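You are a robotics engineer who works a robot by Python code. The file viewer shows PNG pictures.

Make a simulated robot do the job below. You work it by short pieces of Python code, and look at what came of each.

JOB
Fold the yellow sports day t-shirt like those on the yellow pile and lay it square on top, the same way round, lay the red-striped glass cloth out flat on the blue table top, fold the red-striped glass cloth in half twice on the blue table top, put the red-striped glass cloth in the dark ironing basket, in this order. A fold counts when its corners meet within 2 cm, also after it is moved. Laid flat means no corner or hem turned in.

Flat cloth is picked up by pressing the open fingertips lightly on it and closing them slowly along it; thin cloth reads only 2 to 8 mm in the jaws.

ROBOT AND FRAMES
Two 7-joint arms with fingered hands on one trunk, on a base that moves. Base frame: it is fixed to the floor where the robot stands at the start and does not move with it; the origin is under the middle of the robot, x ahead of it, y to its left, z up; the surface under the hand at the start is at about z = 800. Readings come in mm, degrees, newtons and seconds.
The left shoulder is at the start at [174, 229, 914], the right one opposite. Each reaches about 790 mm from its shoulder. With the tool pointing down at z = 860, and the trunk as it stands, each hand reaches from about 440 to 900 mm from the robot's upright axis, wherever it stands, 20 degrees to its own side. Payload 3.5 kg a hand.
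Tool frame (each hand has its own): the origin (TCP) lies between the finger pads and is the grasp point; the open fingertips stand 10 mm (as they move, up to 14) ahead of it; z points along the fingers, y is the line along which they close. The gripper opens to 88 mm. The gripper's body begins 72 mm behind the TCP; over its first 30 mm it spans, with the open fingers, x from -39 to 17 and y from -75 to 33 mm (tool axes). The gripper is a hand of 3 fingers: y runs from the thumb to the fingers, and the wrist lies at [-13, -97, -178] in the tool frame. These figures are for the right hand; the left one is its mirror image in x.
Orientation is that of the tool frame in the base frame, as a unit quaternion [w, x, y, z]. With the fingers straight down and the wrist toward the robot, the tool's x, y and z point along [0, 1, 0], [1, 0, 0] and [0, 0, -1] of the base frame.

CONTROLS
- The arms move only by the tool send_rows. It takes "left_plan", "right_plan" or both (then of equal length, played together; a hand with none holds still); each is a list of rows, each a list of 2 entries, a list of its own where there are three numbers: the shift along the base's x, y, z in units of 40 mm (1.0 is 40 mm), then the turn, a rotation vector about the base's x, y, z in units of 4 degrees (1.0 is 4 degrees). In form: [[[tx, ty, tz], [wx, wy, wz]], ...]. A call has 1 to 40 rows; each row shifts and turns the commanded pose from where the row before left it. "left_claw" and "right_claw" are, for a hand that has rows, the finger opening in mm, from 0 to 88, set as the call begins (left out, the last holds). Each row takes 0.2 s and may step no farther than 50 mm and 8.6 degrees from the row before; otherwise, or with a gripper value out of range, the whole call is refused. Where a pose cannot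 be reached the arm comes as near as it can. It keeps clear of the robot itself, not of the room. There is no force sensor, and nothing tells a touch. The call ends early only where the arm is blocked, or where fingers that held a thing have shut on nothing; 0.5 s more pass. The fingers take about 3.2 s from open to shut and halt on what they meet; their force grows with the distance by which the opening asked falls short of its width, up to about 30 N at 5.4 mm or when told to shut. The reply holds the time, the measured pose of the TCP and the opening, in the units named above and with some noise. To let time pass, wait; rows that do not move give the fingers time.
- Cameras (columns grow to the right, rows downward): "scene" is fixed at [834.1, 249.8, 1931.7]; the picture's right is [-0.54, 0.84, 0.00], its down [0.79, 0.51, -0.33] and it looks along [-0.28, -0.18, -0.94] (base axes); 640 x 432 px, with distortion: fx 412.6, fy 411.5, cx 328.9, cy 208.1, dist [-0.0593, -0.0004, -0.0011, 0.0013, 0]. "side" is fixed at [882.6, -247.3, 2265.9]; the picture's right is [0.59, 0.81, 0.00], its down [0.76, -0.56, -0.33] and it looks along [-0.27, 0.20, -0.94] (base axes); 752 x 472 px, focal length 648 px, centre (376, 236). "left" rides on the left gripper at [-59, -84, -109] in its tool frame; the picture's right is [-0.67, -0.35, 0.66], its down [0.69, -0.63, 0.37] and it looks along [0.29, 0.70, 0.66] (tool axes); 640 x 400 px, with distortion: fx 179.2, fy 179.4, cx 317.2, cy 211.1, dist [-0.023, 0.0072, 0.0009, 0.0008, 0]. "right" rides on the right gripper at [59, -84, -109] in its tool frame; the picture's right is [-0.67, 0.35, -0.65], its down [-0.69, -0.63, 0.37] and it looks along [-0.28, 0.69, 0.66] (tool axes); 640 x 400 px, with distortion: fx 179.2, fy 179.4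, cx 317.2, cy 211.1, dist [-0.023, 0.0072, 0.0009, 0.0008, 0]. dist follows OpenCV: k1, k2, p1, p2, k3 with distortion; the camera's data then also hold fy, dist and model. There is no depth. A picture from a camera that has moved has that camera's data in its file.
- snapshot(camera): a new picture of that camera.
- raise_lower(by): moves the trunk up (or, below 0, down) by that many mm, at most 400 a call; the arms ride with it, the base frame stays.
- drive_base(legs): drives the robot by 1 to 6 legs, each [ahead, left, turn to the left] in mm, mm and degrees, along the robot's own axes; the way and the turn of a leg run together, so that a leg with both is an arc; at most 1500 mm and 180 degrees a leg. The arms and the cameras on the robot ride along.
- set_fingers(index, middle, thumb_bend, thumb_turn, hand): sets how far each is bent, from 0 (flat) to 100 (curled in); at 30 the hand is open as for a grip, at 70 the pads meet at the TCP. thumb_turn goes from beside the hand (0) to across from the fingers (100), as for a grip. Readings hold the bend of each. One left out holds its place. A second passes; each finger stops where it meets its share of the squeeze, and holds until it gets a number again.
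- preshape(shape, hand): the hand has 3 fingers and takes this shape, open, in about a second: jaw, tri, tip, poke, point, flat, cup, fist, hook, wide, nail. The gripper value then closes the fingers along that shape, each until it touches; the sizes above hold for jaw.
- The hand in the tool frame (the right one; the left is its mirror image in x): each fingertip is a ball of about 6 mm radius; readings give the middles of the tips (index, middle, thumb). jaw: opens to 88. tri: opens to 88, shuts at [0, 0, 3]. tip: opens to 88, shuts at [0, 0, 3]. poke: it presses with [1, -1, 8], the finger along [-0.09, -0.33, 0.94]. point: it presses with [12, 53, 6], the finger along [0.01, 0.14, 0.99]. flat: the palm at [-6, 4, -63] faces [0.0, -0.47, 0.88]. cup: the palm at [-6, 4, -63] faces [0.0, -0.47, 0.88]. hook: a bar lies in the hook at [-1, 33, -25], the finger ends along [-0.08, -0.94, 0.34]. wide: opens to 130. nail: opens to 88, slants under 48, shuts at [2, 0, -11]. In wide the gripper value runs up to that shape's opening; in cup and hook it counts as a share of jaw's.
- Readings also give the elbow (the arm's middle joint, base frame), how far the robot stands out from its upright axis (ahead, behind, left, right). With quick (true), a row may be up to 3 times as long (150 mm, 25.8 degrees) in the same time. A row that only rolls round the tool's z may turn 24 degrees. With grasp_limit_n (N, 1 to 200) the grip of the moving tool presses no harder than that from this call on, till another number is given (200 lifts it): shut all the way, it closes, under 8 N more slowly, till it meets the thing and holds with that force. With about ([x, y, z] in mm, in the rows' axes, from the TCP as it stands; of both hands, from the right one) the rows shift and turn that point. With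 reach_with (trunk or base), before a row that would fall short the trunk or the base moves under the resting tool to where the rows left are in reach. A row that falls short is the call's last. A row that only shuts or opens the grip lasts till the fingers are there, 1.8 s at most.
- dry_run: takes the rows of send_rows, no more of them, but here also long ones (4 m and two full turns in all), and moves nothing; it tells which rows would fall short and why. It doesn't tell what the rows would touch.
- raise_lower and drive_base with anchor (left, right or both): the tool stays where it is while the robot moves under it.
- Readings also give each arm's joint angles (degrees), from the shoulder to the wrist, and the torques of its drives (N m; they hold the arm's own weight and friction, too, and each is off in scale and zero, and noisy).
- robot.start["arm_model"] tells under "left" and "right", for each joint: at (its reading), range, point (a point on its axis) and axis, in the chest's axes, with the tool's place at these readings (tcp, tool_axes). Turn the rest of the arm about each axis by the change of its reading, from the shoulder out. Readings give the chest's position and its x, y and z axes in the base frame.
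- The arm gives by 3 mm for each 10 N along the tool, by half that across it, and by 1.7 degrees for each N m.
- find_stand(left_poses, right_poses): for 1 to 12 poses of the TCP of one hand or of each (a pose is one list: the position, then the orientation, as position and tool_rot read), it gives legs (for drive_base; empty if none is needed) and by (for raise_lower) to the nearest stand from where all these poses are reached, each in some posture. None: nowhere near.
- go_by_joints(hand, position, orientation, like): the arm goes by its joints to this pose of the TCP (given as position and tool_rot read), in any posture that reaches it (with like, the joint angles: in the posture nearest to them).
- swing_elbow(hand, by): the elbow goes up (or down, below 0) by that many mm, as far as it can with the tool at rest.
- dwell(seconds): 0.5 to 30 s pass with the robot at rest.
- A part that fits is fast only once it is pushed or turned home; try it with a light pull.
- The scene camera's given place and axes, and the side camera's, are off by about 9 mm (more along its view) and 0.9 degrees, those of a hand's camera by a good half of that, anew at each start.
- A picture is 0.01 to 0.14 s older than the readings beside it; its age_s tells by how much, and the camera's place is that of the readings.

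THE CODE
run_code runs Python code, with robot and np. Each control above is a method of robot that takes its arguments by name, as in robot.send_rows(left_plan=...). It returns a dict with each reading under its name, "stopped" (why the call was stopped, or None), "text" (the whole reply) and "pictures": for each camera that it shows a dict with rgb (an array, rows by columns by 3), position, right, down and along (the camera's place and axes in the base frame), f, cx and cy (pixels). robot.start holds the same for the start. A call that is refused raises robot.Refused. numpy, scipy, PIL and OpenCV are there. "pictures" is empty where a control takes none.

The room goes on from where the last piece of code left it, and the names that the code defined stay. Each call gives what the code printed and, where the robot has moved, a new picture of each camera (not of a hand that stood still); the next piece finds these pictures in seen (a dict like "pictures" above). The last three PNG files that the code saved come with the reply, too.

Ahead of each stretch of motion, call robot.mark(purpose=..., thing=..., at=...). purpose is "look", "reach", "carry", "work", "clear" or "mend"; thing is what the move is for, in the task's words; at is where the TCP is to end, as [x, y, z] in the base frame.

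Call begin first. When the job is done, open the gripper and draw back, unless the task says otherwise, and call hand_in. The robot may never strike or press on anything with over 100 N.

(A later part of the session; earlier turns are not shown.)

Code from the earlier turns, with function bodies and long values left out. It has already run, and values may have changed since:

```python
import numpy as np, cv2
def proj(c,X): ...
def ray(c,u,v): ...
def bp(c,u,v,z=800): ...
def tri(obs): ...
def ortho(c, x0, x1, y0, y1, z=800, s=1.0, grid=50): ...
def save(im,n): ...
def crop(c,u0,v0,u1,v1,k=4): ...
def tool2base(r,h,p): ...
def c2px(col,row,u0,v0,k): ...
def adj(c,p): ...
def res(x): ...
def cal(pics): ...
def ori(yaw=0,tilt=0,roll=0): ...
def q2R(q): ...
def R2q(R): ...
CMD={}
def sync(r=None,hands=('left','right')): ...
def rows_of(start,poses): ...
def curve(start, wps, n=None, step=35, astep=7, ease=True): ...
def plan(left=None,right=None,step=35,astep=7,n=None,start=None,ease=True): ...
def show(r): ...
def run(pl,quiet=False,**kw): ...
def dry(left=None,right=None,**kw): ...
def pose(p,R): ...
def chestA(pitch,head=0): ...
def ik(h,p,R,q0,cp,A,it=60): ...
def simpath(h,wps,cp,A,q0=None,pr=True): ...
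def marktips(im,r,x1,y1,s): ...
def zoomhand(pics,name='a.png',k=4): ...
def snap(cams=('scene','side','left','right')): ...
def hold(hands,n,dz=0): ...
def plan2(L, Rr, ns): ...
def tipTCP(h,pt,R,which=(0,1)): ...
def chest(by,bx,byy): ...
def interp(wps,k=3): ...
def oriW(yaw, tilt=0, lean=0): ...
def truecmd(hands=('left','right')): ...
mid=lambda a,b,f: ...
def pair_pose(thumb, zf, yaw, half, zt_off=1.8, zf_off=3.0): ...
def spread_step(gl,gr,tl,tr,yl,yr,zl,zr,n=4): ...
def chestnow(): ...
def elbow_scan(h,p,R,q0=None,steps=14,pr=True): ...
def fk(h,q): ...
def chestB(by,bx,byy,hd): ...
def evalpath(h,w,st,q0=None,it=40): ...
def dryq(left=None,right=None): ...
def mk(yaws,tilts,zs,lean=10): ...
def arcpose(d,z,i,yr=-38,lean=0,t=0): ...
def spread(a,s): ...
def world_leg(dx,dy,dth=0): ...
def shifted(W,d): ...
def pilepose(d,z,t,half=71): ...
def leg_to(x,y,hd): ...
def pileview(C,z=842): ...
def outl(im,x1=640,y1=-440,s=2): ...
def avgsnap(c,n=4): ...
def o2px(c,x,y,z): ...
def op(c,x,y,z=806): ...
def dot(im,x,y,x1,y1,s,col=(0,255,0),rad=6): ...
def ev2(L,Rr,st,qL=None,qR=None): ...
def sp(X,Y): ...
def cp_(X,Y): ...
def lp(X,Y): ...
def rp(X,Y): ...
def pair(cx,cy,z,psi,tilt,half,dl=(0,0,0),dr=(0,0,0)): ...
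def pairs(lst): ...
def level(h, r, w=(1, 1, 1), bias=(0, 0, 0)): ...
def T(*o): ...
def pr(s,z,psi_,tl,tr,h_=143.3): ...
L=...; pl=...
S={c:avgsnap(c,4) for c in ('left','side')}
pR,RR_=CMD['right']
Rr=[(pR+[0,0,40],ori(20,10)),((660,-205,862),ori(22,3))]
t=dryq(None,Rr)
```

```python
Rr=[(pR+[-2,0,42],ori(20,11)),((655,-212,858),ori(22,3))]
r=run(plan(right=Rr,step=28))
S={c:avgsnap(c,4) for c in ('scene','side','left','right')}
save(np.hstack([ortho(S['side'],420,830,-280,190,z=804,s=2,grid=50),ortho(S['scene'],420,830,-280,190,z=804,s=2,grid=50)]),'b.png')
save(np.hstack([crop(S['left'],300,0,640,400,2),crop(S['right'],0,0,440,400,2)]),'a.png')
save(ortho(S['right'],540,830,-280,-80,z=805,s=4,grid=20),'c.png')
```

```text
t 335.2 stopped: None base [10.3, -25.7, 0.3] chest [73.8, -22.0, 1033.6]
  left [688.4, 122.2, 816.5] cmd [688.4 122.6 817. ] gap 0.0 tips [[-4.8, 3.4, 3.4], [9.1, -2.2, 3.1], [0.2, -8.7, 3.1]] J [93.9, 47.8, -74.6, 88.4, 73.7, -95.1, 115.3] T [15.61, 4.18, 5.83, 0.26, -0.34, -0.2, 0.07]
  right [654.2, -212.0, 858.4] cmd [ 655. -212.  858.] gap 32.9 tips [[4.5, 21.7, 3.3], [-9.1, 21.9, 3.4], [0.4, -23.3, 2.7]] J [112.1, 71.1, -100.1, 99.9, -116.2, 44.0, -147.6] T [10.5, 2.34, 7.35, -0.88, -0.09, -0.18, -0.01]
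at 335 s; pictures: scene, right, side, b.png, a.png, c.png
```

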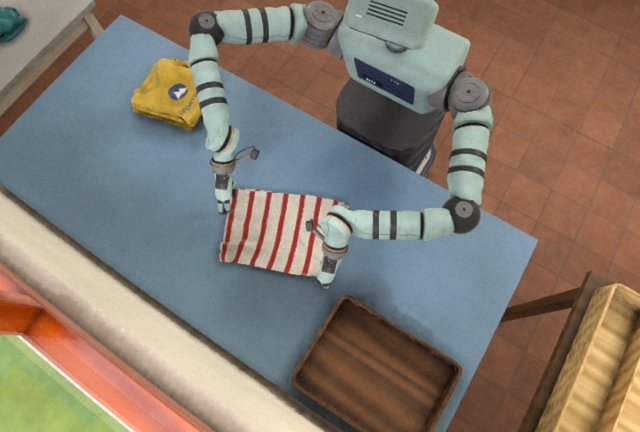

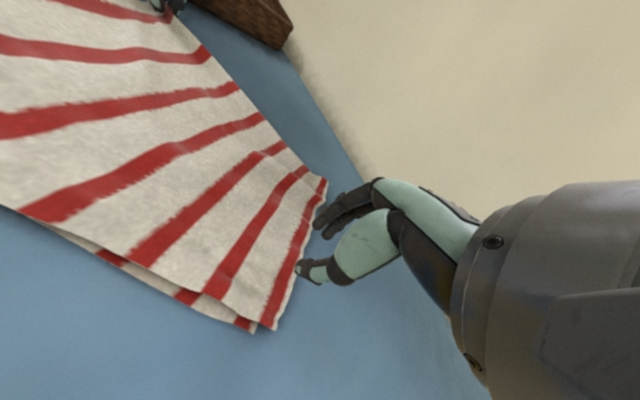

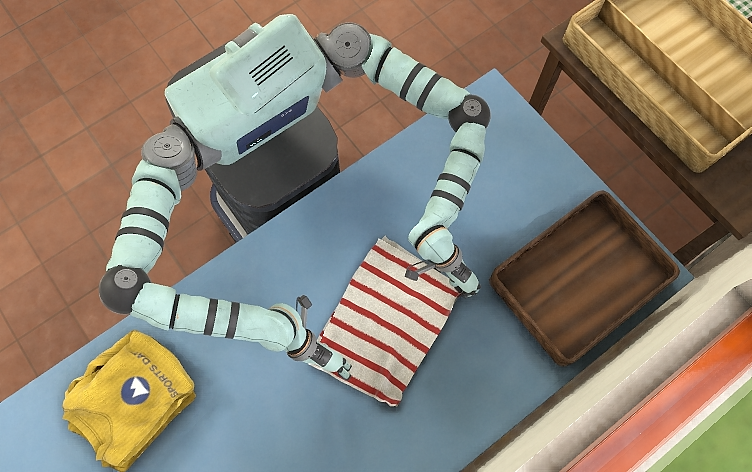

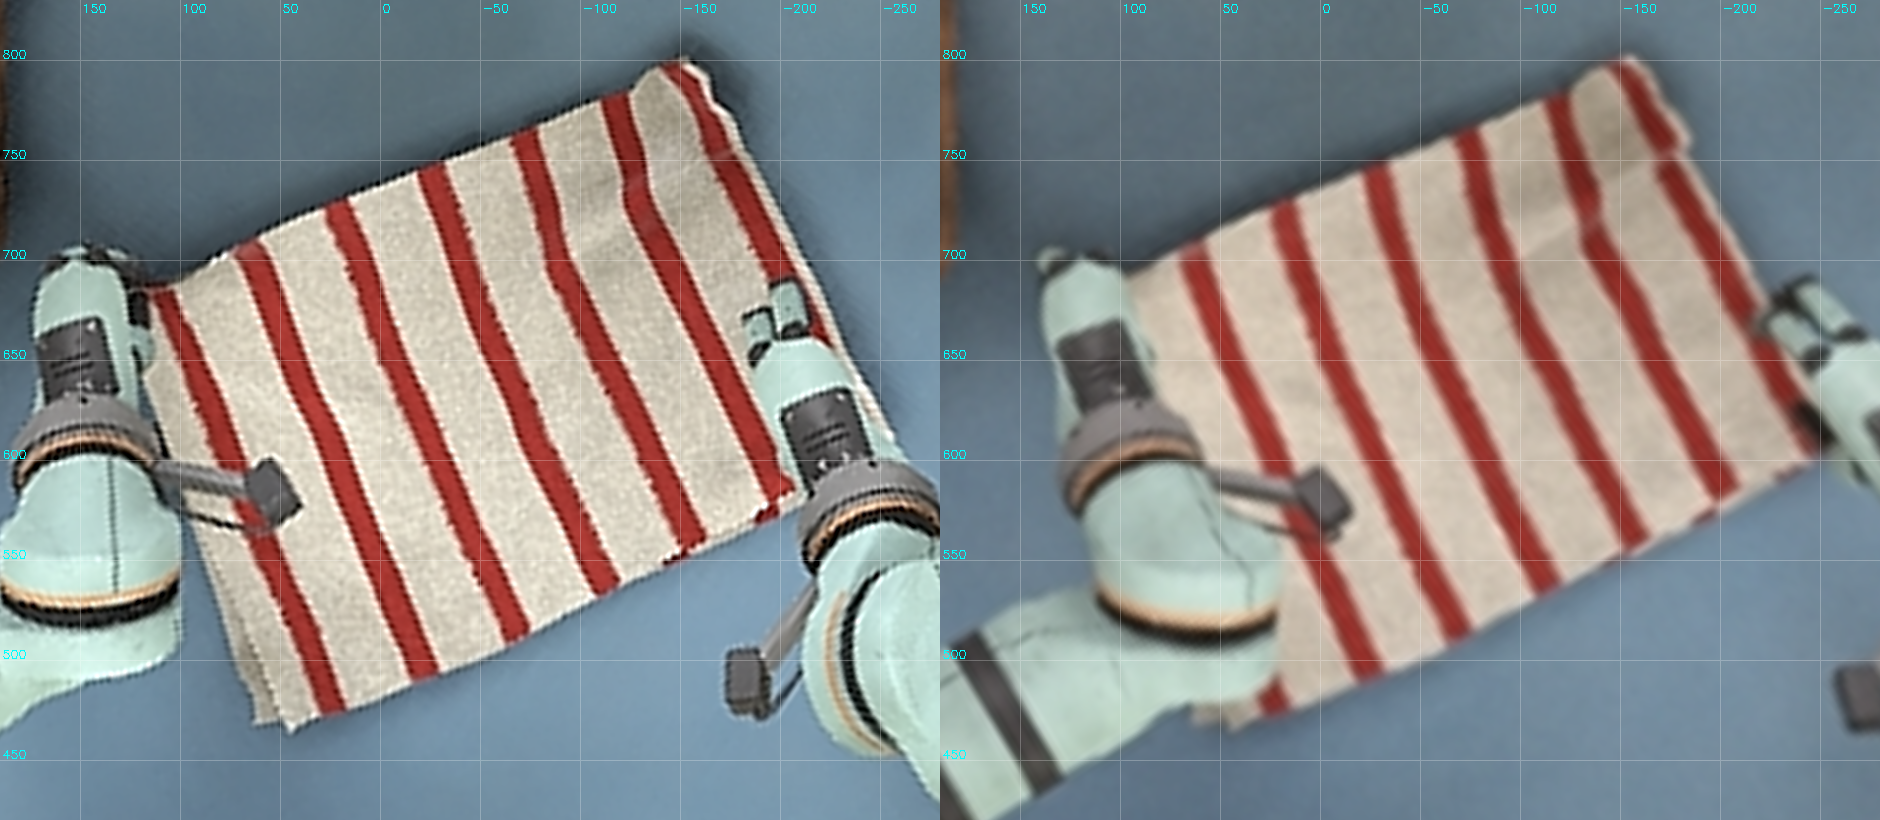

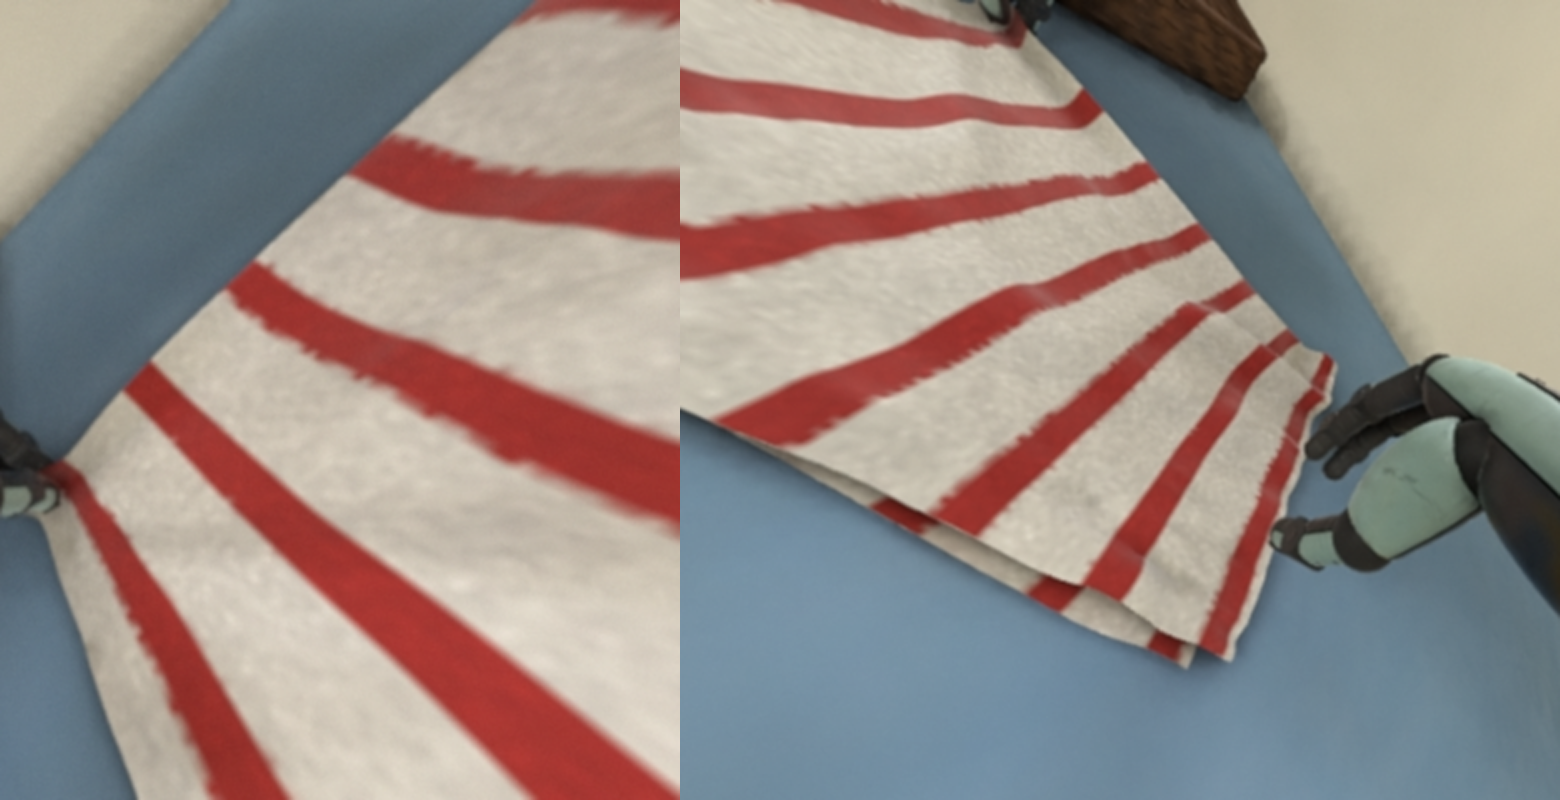

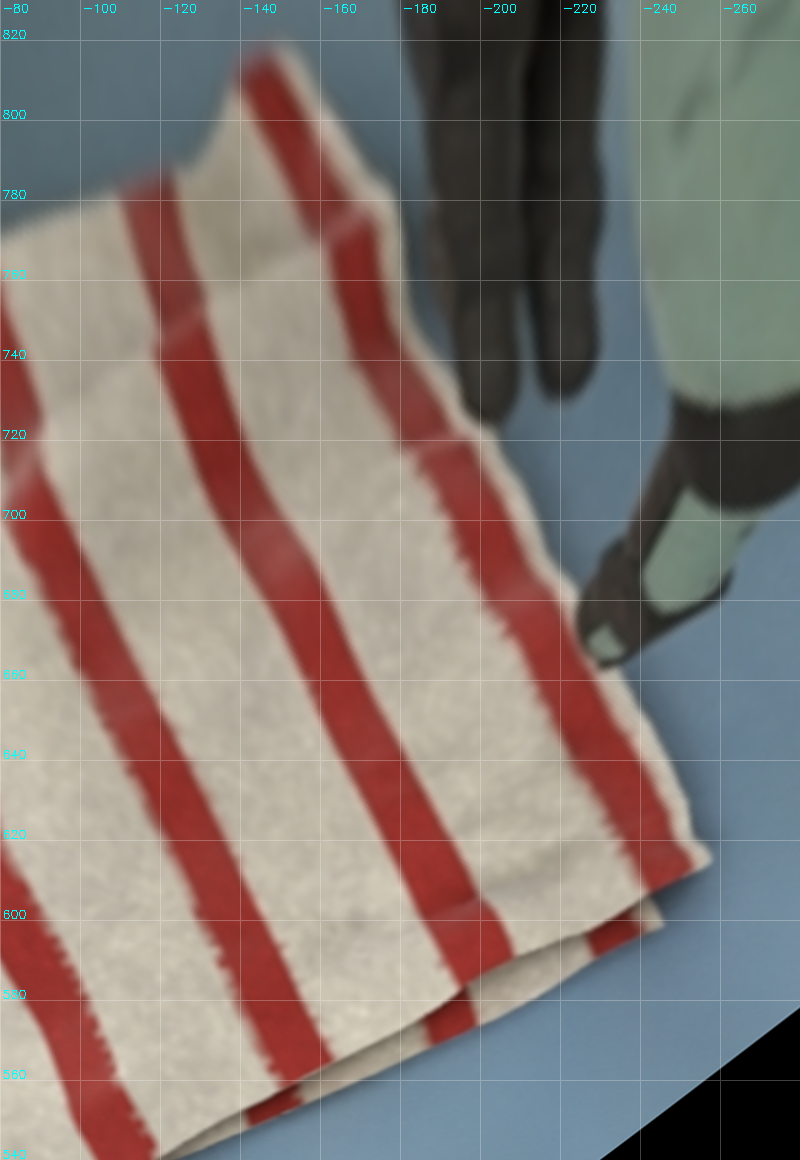

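```python
RT=ori(25,0,-1); ut=np.array([np.cos(np.radians(25)),np.sin(np.radians(25)),0]); nt=np.array([-ut[1],ut[0],0])
pT=np.array([642.5,-229,808.6])
Rr=[(pT+[0,0,14],RT),(pT,RT)]
t=dryq(None,Rr); print(t)
robot.mark(purpose='mend',thing='red-striped glass cloth',at=[642,-229,809])
r=run(plan2(None,Rr,[3,2]))
P=snap(); s1=crop(P['right'],200,150,400,340,4)
r=run(plan2(None,[(pT+5*ut,RT),(pT+5*ut,RT)],[5,2]),right_claw=0)
P=snap(); save(np.hstack([s1,crop(P['right'],200,150,400,340,4)]),'a.png')
save(np.hstack([ortho(P['side'],420,830,-280,190,z=804,s=2,grid=50),ortho(P['scene'],420,830,-280,190,z=804,s=2,grid=50)]),'b.png')
```

```text
every row is in reach
t 336.6 stopped: None base [10.3, -25.7, 0.3] chest [73.0, -21.9, 1033.9]
  left [687.8, 122.3, 817.2] cmd [688.4 122.6 817. ] gap 0.0 tips [[-4.8, 3.4, 3.4], [9.1, -2.2, 3.1], [0.2, -8.7, 3.1]] J [93.9, 47.7, -74.6, 88.4, 73.7, -95.1, 115.3] T [14.86, 3.96, 5.69, -0.07, -0.4, -0.06, 0.01]
  right [641.3, -229.2, 811.2] cmd [ 642.5 -229.   808.6] gap 32.9 tips [[4.5, 21.7, 3.3], [-9.1, 21.9, 3.4], [0.4, -23.3, 2.7]] J [107.1, 71.2, -101.5, 99.6, -115.7, 40.0, -151.4] T [7.96, 1.64, 4.72, -0.51, 0.14, 0.15, -0.02]
t 338.4 stopped: None base [10.3, -25.7, 0.3] chest [73.0, -21.8, 1033.7]
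  left [688.0, 122.3, 816.8] cmd [688.4 122.6 817. ] gap 0.0 tips [[-4.8, 3.4, 3.4], [9.1, -2.2, 3.1], [0.2, -8.7, 3.1]] J [93.9, 47.7, -74.6, 88.3, 73.7, -95.1, 115.3] T [15.72, 4.96, 5.86, 0.33, -0.33, -0.18, 0.05]
  right [645.7, -226.5, 811.3] cmd [ 647.  -226.9  808.6] gap 0.0 tips [[6.5, 0.4, 3.1], [-8.5, 3.0, 3.0], [0.0, -10.9, 3.5]] J [107.2, 70.3, -101.4, 98.3, -114.7, 40.2, -152.3] T [8.13, 2.3, 4.73, -0.53, -0.11, -0.03, 0.0]
at 339 s; pictures: scene, right, side, a.png, b.png
```

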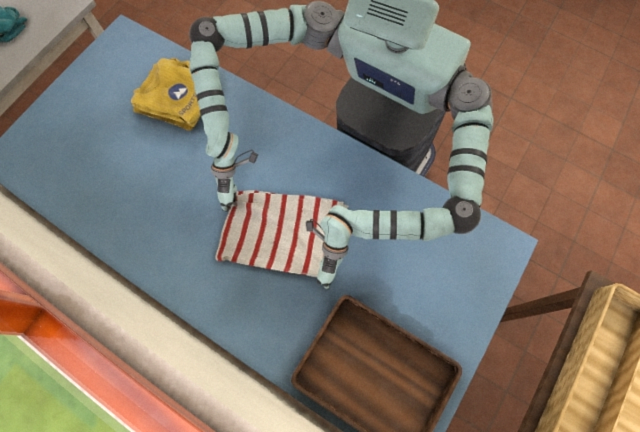

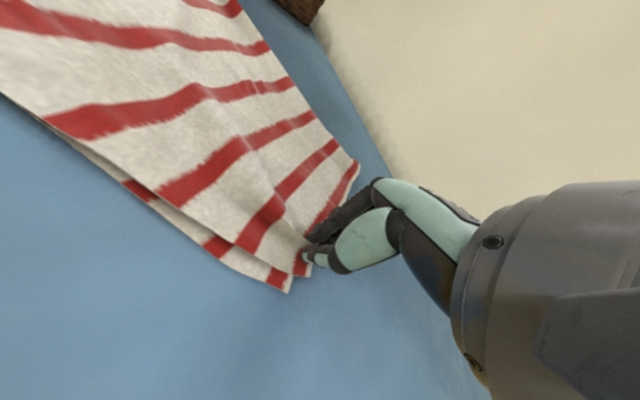

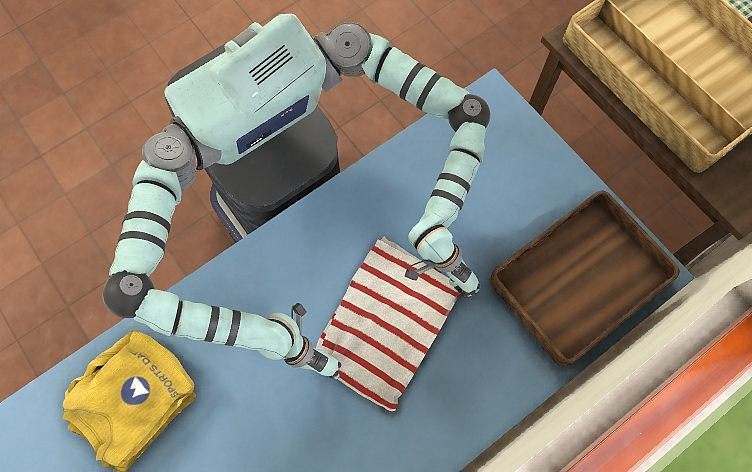

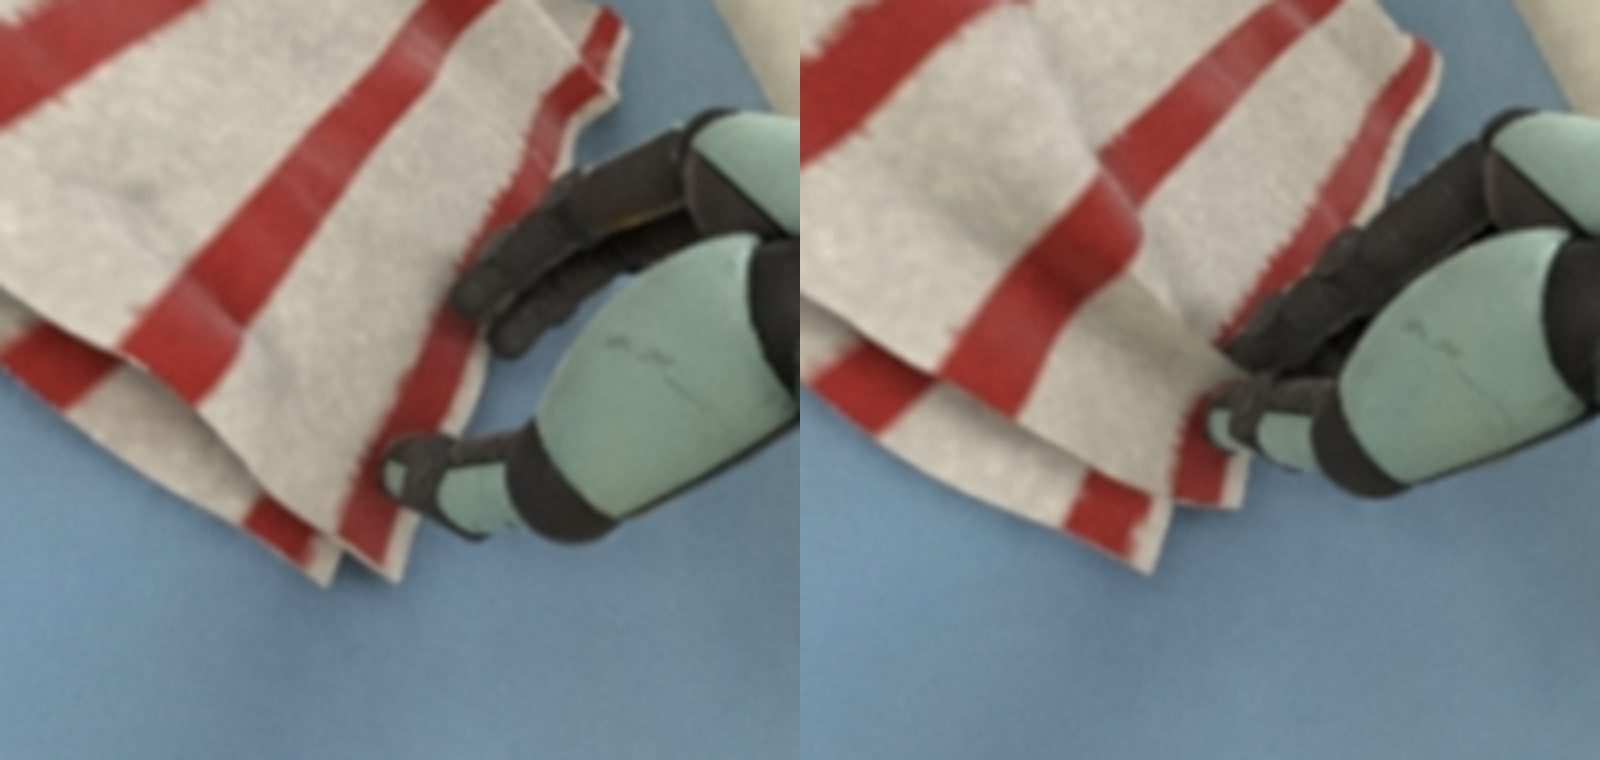

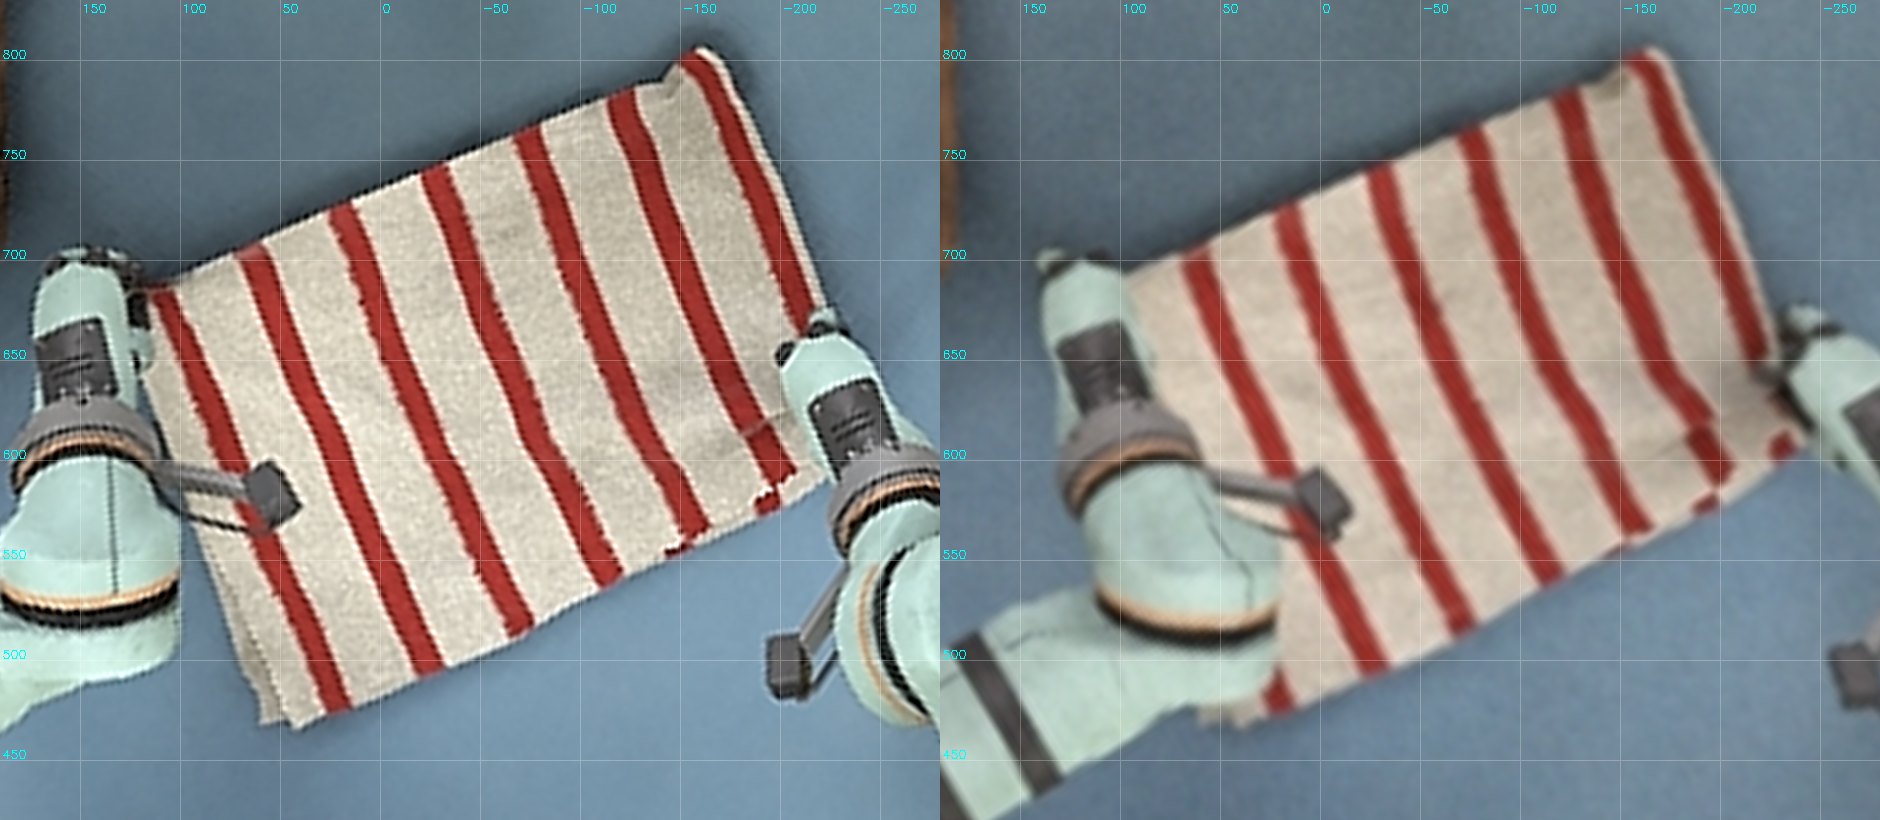

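```python
S=avgsnap('side',6); C=avgsnap('scene',6)
save(np.hstack([ortho(S,420,860,-320,200,z=803,s=1.6),ortho(C,420,860,-320,200,z=803,s=1.6)]),'a.png')
P=snap(('left','right'))
save(np.hstack([P['left']['rgb'],P['right']['rgb']]),'b.png')
save(crop(P['right'],180,90,480,340,4),'c.png')
```

```text
at 339 s; pictures: a.png, b.png, c.png
```

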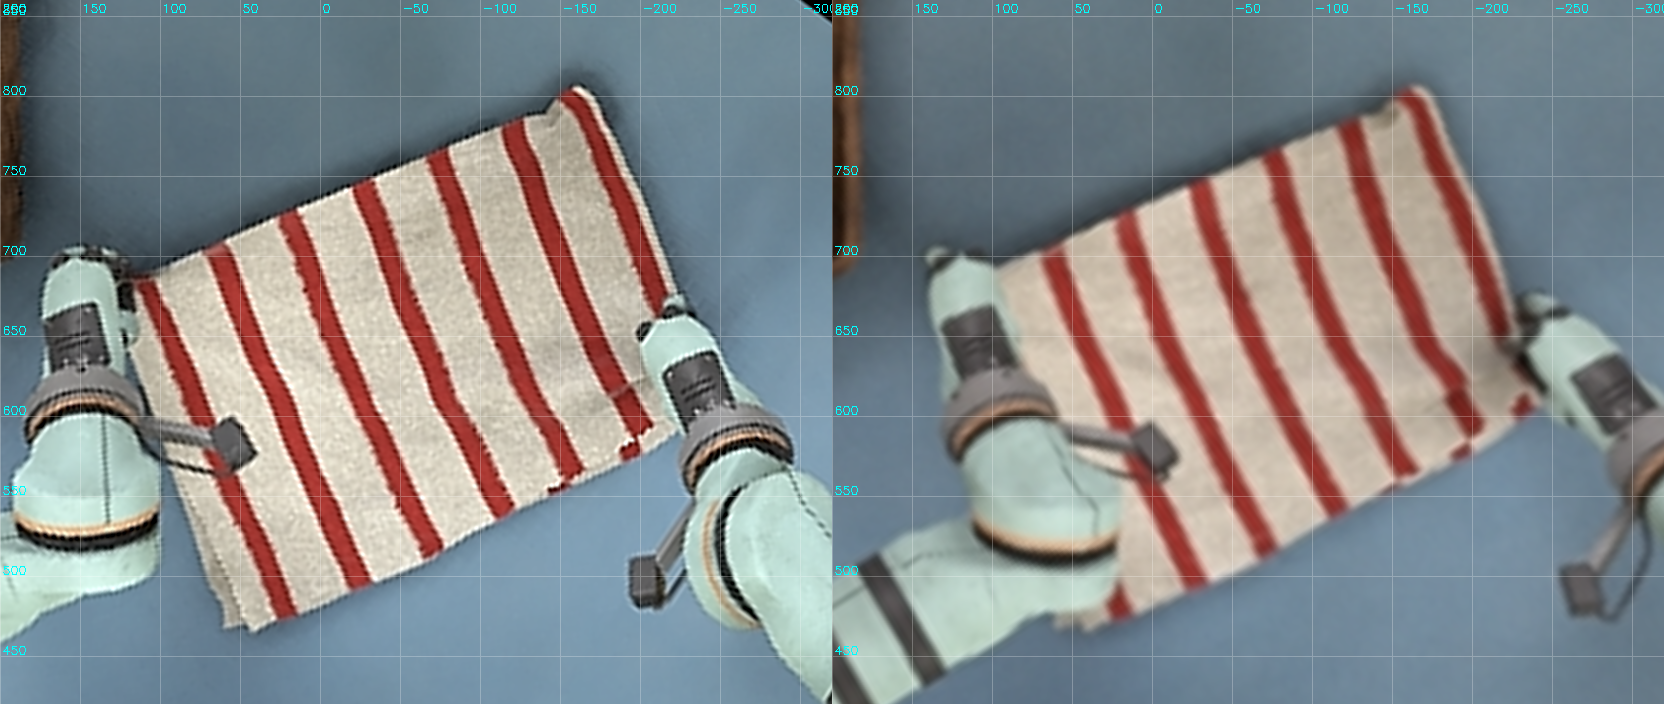

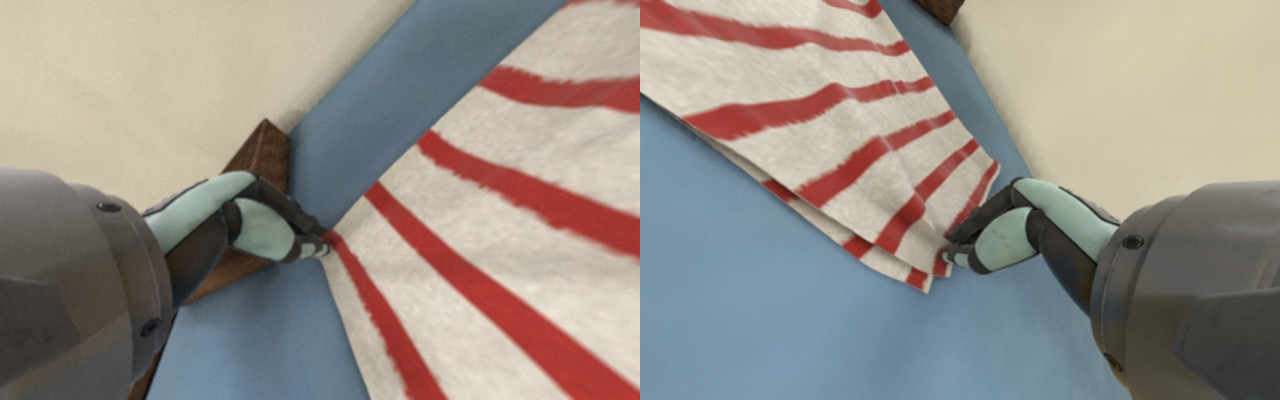

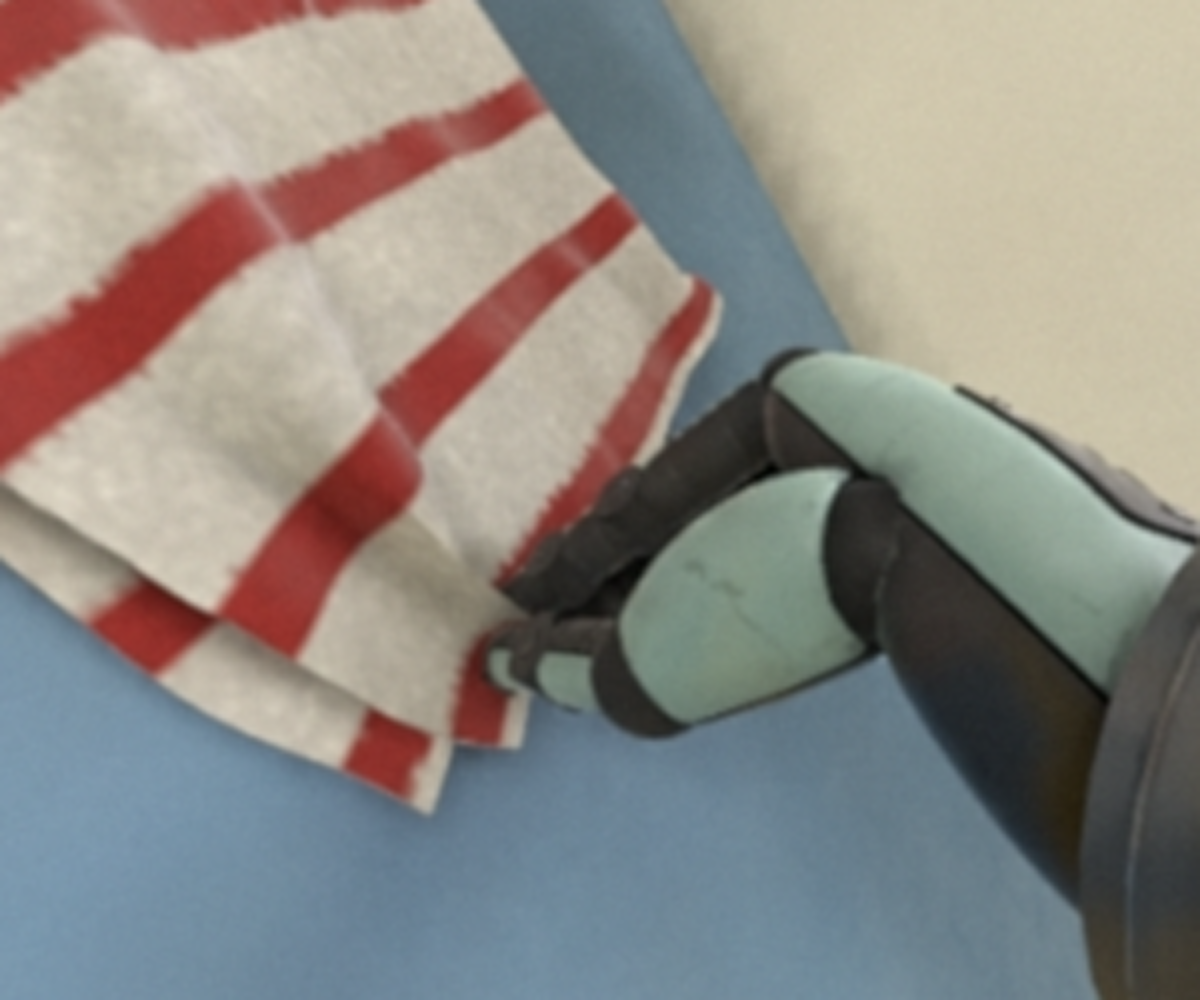

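```python
print(ut,nt,pT)
p0=CMD['right'][0].copy()
p1=p0+np.array([0,0,14.])+3*nt-2*ut
p2=p0+np.array([0,0,16.])+13*nt-10*ut
robot.mark(purpose='mend',thing='red-striped glass cloth',at=p2.round().tolist())
r=run(plan2(None,[(p1,ori(26,0,-1)),(p2,ori(25,3,-1))],[2,3]))
S=avgsnap('side',4); C=avgsnap('scene',4)
save(np.hstack([ortho(S,420,860,-320,200,z=803,s=1.6),ortho(C,420,860,-320,200,z=803,s=1.6)]),'a.png')
P=snap(('left','right'))
save(crop(P['right'],180,90,480,340,4),'c.png')
```

```text
[0.90630779 0.42261826 0.        ] [-0.42261826  0.90630779  0.        ] [ 642.5 -229.   808.6]
t 340.7 stopped: None base [10.3, -25.7, 0.3] chest [73.8, -22.1, 1033.6]
  left [688.3, 122.1, 816.8] cmd [688.4 122.6 817. ] gap 0.0 tips [[-4.8, 3.4, 3.4], [9.1, -2.2, 3.1], [0.2, -8.7, 3.1]] J [93.9, 47.8, -74.6, 88.5, 73.7, -95.2, 115.3] T [15.44, 4.34, 5.8, 0.07, -0.35, -0.14, 0.04]
  right [632.4, -219.0, 825.0] cmd [ 632.5 -219.3  824.6] gap 0.0 tips [[4.4, 0.5, 2.8], [-10.7, 2.3, 2.6], [-0.1, -9.2, 3.1]] J [107.8, 73.2, -100.4, 104.4, -121.4, 40.7, -145.4] T [9.81, 2.19, 7.4, -1.12, -0.07, -0.26, 0.01]
at 341 s; pictures: scene, right, side, a.png, c.png
```

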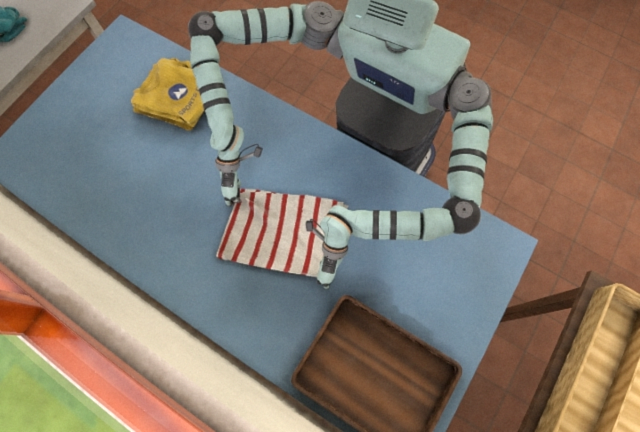

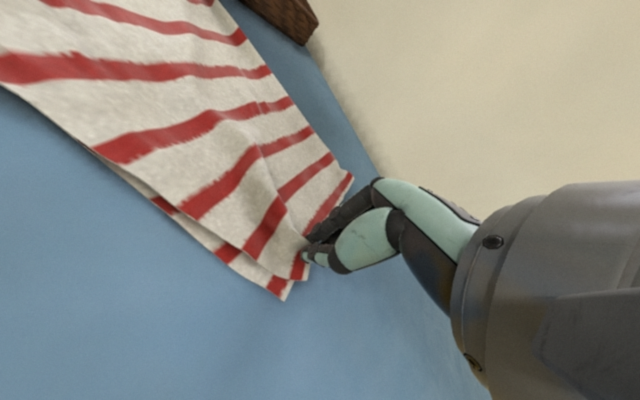

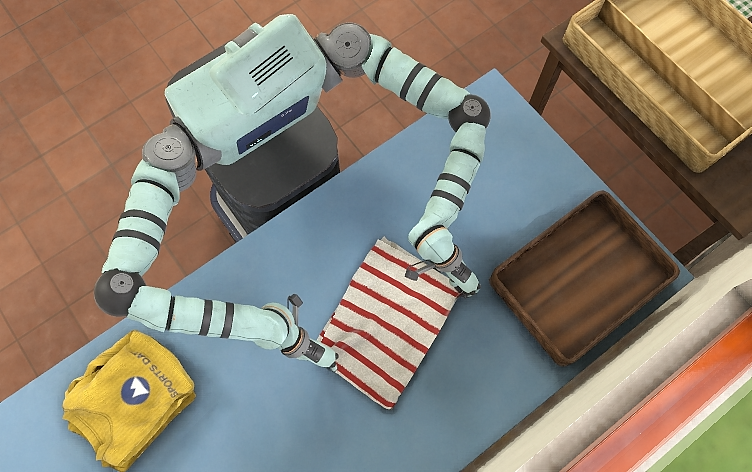

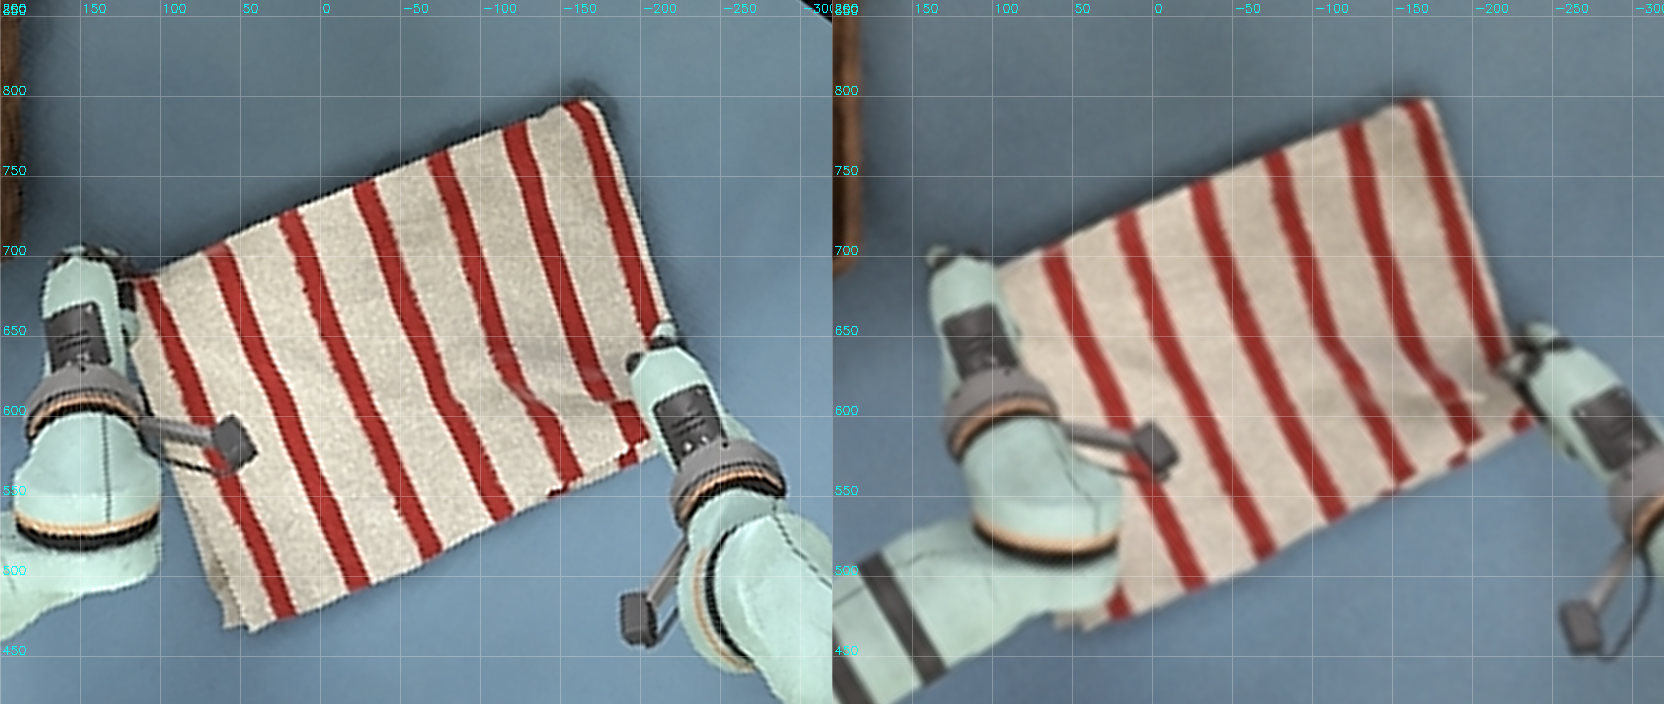

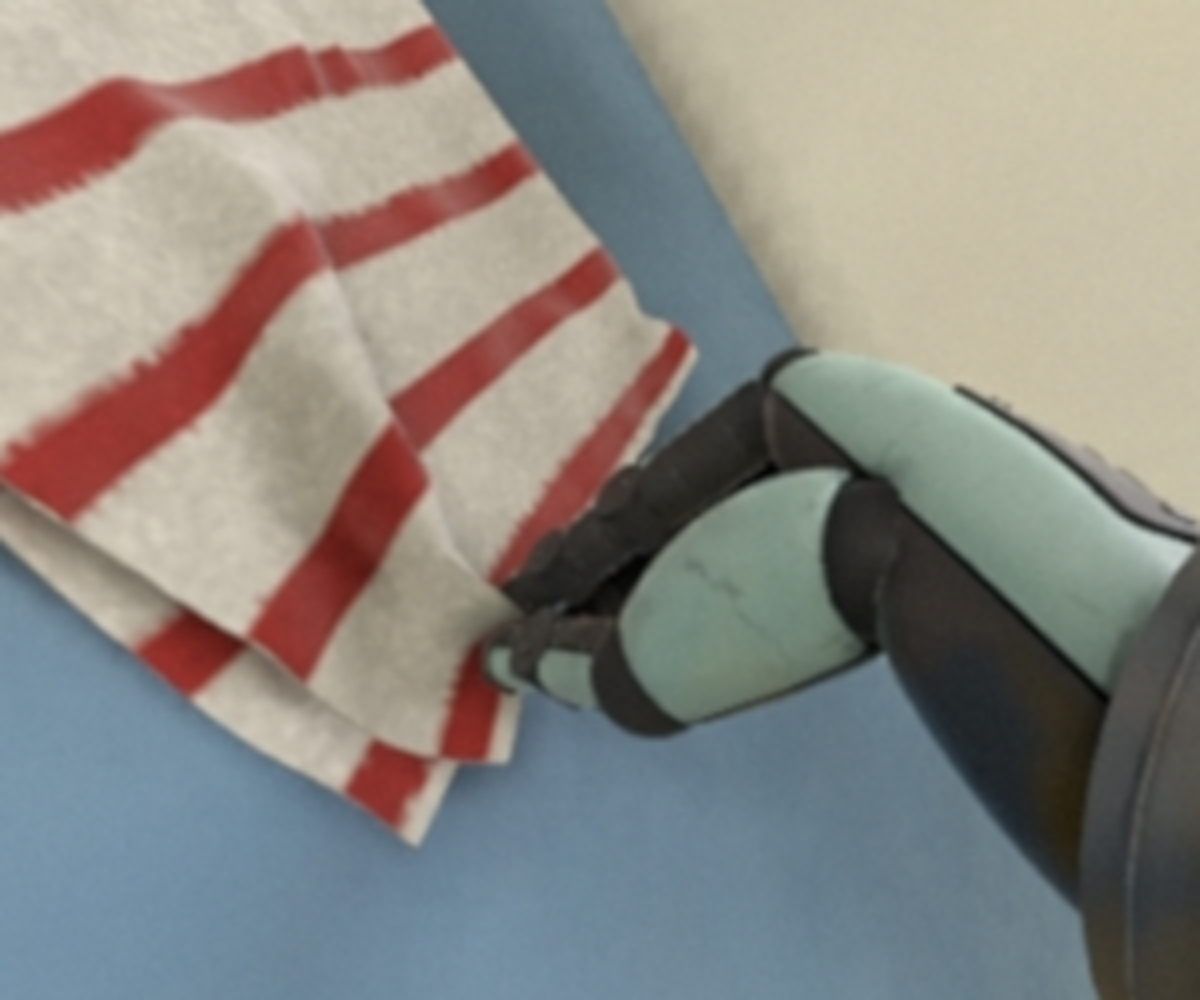

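```python
c=P['right']
for nm,(uu,vv) in dict(BR=(415,845),TR=(507,762),Bs1=(375,808),Bs2=(165,672),Ts2=(280,660),Ts3=(35,503)).items():
    print(nm,[bp(c,180+uu/4,90+vv/4,z).round(0).tolist() for z in (801,808,815,822)])
print(proj(C,np.array([598,-240,803.])),proj(S,np.array([598,-240,803.])))
u0,v0=proj(C,np.array([610,-215,803.])); a=crop(C,int(u0)-30,int(v0)-25,int(u0)+30,int(v0)+25,14)
print(int(u0)-30,int(v0)-25)
u0,v0=proj(S,np.array([610,-215,803.])); b=crop(S,int(u0)-30,int(v0)-25,int(u0)+30,int(v0)+25,14)
print(int(u0)-30,int(v0)-25)
save(np.hstack([a,b]),'a.png')
save(np.hstack([P['left']['rgb'],P['right']['rgb']]),'b.png')
```

```text
BR [[599.0, -245.0, 801.0], [595.0, -242.0, 808.0], [591.0, -240.0, 815.0], [587.0, -238.0, 822.0]]
TR [[628.0, -245.0, 801.0], [623.0, -242.0, 808.0], [617.0, -240.0, 815.0], [612.0, -238.0, 822.0]]
Bs1 [[595.0, -234.0, 801.0], [591.0, -232.0, 808.0], [588.0, -230.0, 815.0], [584.0, -229.0, 822.0]]
Bs2 [[572.0, -193.0, 801.0], [570.0, -193.0, 808.0], [567.0, -194.0, 815.0], [565.0, -194.0, 822.0]]
Ts2 [[592.0, -200.0, 801.0], [588.0, -200.0, 808.0], [584.0, -200.0, 815.0], [581.0, -200.0, 822.0]]
Ts3 [[566.0, -158.0, 801.0], [564.0, -160.0, 808.0], [561.0, -163.0, 815.0], [559.0, -165.0, 822.0]]
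[239.30916932 188.8149942 ] [310.84235577 354.43073518]
213 171
293 327
at 341 s; pictures: a.png, b.png
```

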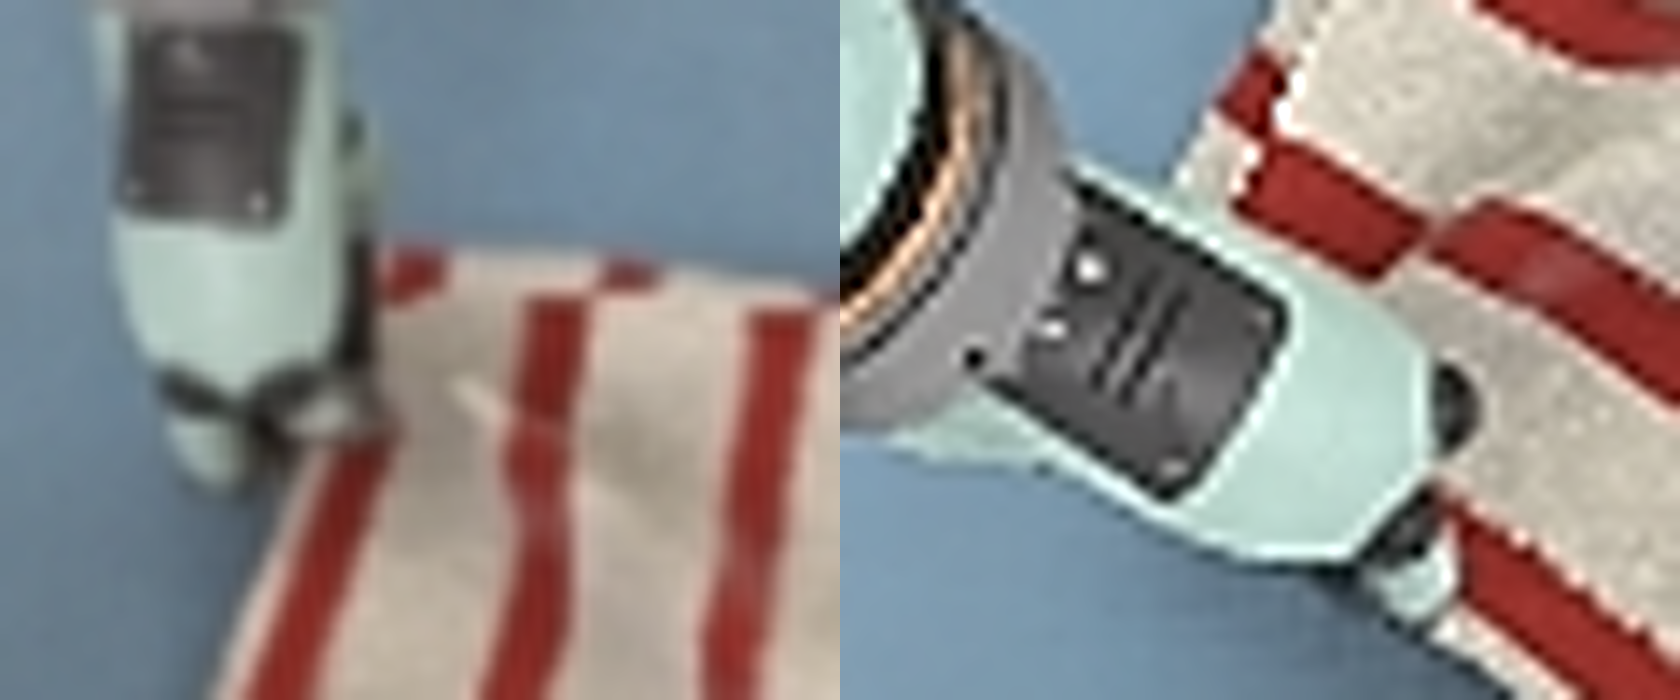

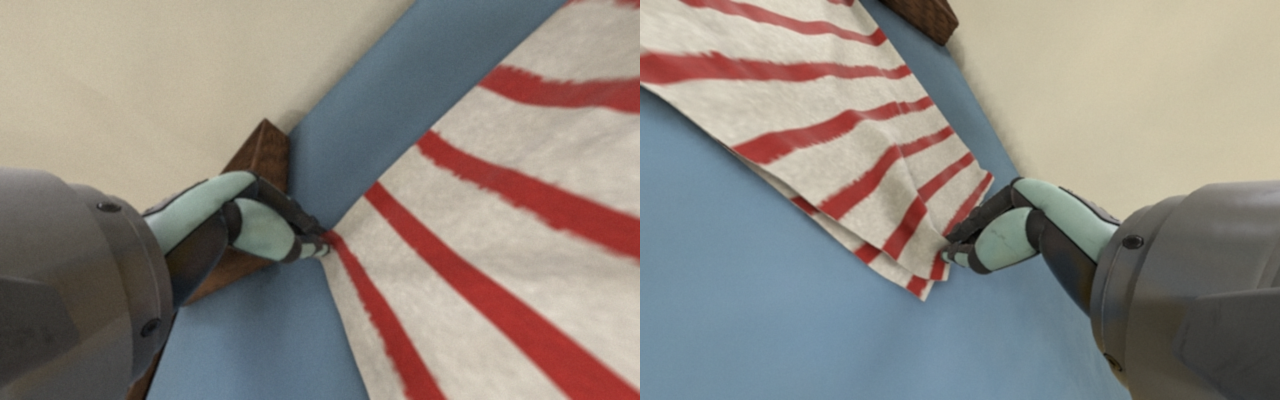

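```python
p0=CMD['right'][0].copy()
p1=p0-24*ut+9*nt; p1[2]=819
robot.mark(purpose='mend',thing='red-striped glass cloth',at=p1.round().tolist())
print(dryq(None,[(p1,ori(22,3,-1))]))
r=run(plan2(None,[(p1,ori(22,3,-1))],[4]))
def look(x0=420,x1=860,y0=-320,y1=200,s=1.6,hands=('right',),z=803):
    global S,C,P
    S=avgsnap('side',4); C=avgsnap('scene',4)
    save(np.hstack([ortho(S,x0,x1,y0,y1,z=z,s=s),ortho(C,x0,x1,y0,y1,z=z,s=s)]),'a.png')
    P=snap(('left','right'))
    if hands: save(np.hstack([crop(P[h],120,40,520,380,2) for h in hands]),'c.png')
look()
```

```text
every row is in reach
t 341.7 stopped: None base [10.3, -25.7, 0.3] chest [73.6, -22.2, 1033.6]
  left [688.2, 122.0, 816.9] cmd [688.4 122.6 817. ] gap 0.0 tips [[-4.8, 3.4, 3.4], [9.1, -2.2, 3.1], [0.2, -8.7, 3.1]] J [93.9, 47.8, -74.6, 88.4, 73.7, -95.2, 115.3] T [15.42, 4.16, 5.82, 0.05, -0.34, -0.14, 0.04]
  right [606.9, -221.0, 819.8] cmd [ 606.9 -221.3  819. ] gap 0.0 tips [[4.4, 0.5, 2.8], [-10.7, 2.3, 2.6], [-0.1, -9.2, 3.1]] J [106.7, 76.1, -99.9, 111.6, -131.2, 44.4, -135.7] T [9.25, 2.21, 6.91, -0.92, -0.04, -0.18, -0.04]
at 342 s; pictures: scene, right, side, a.png, c.png
```

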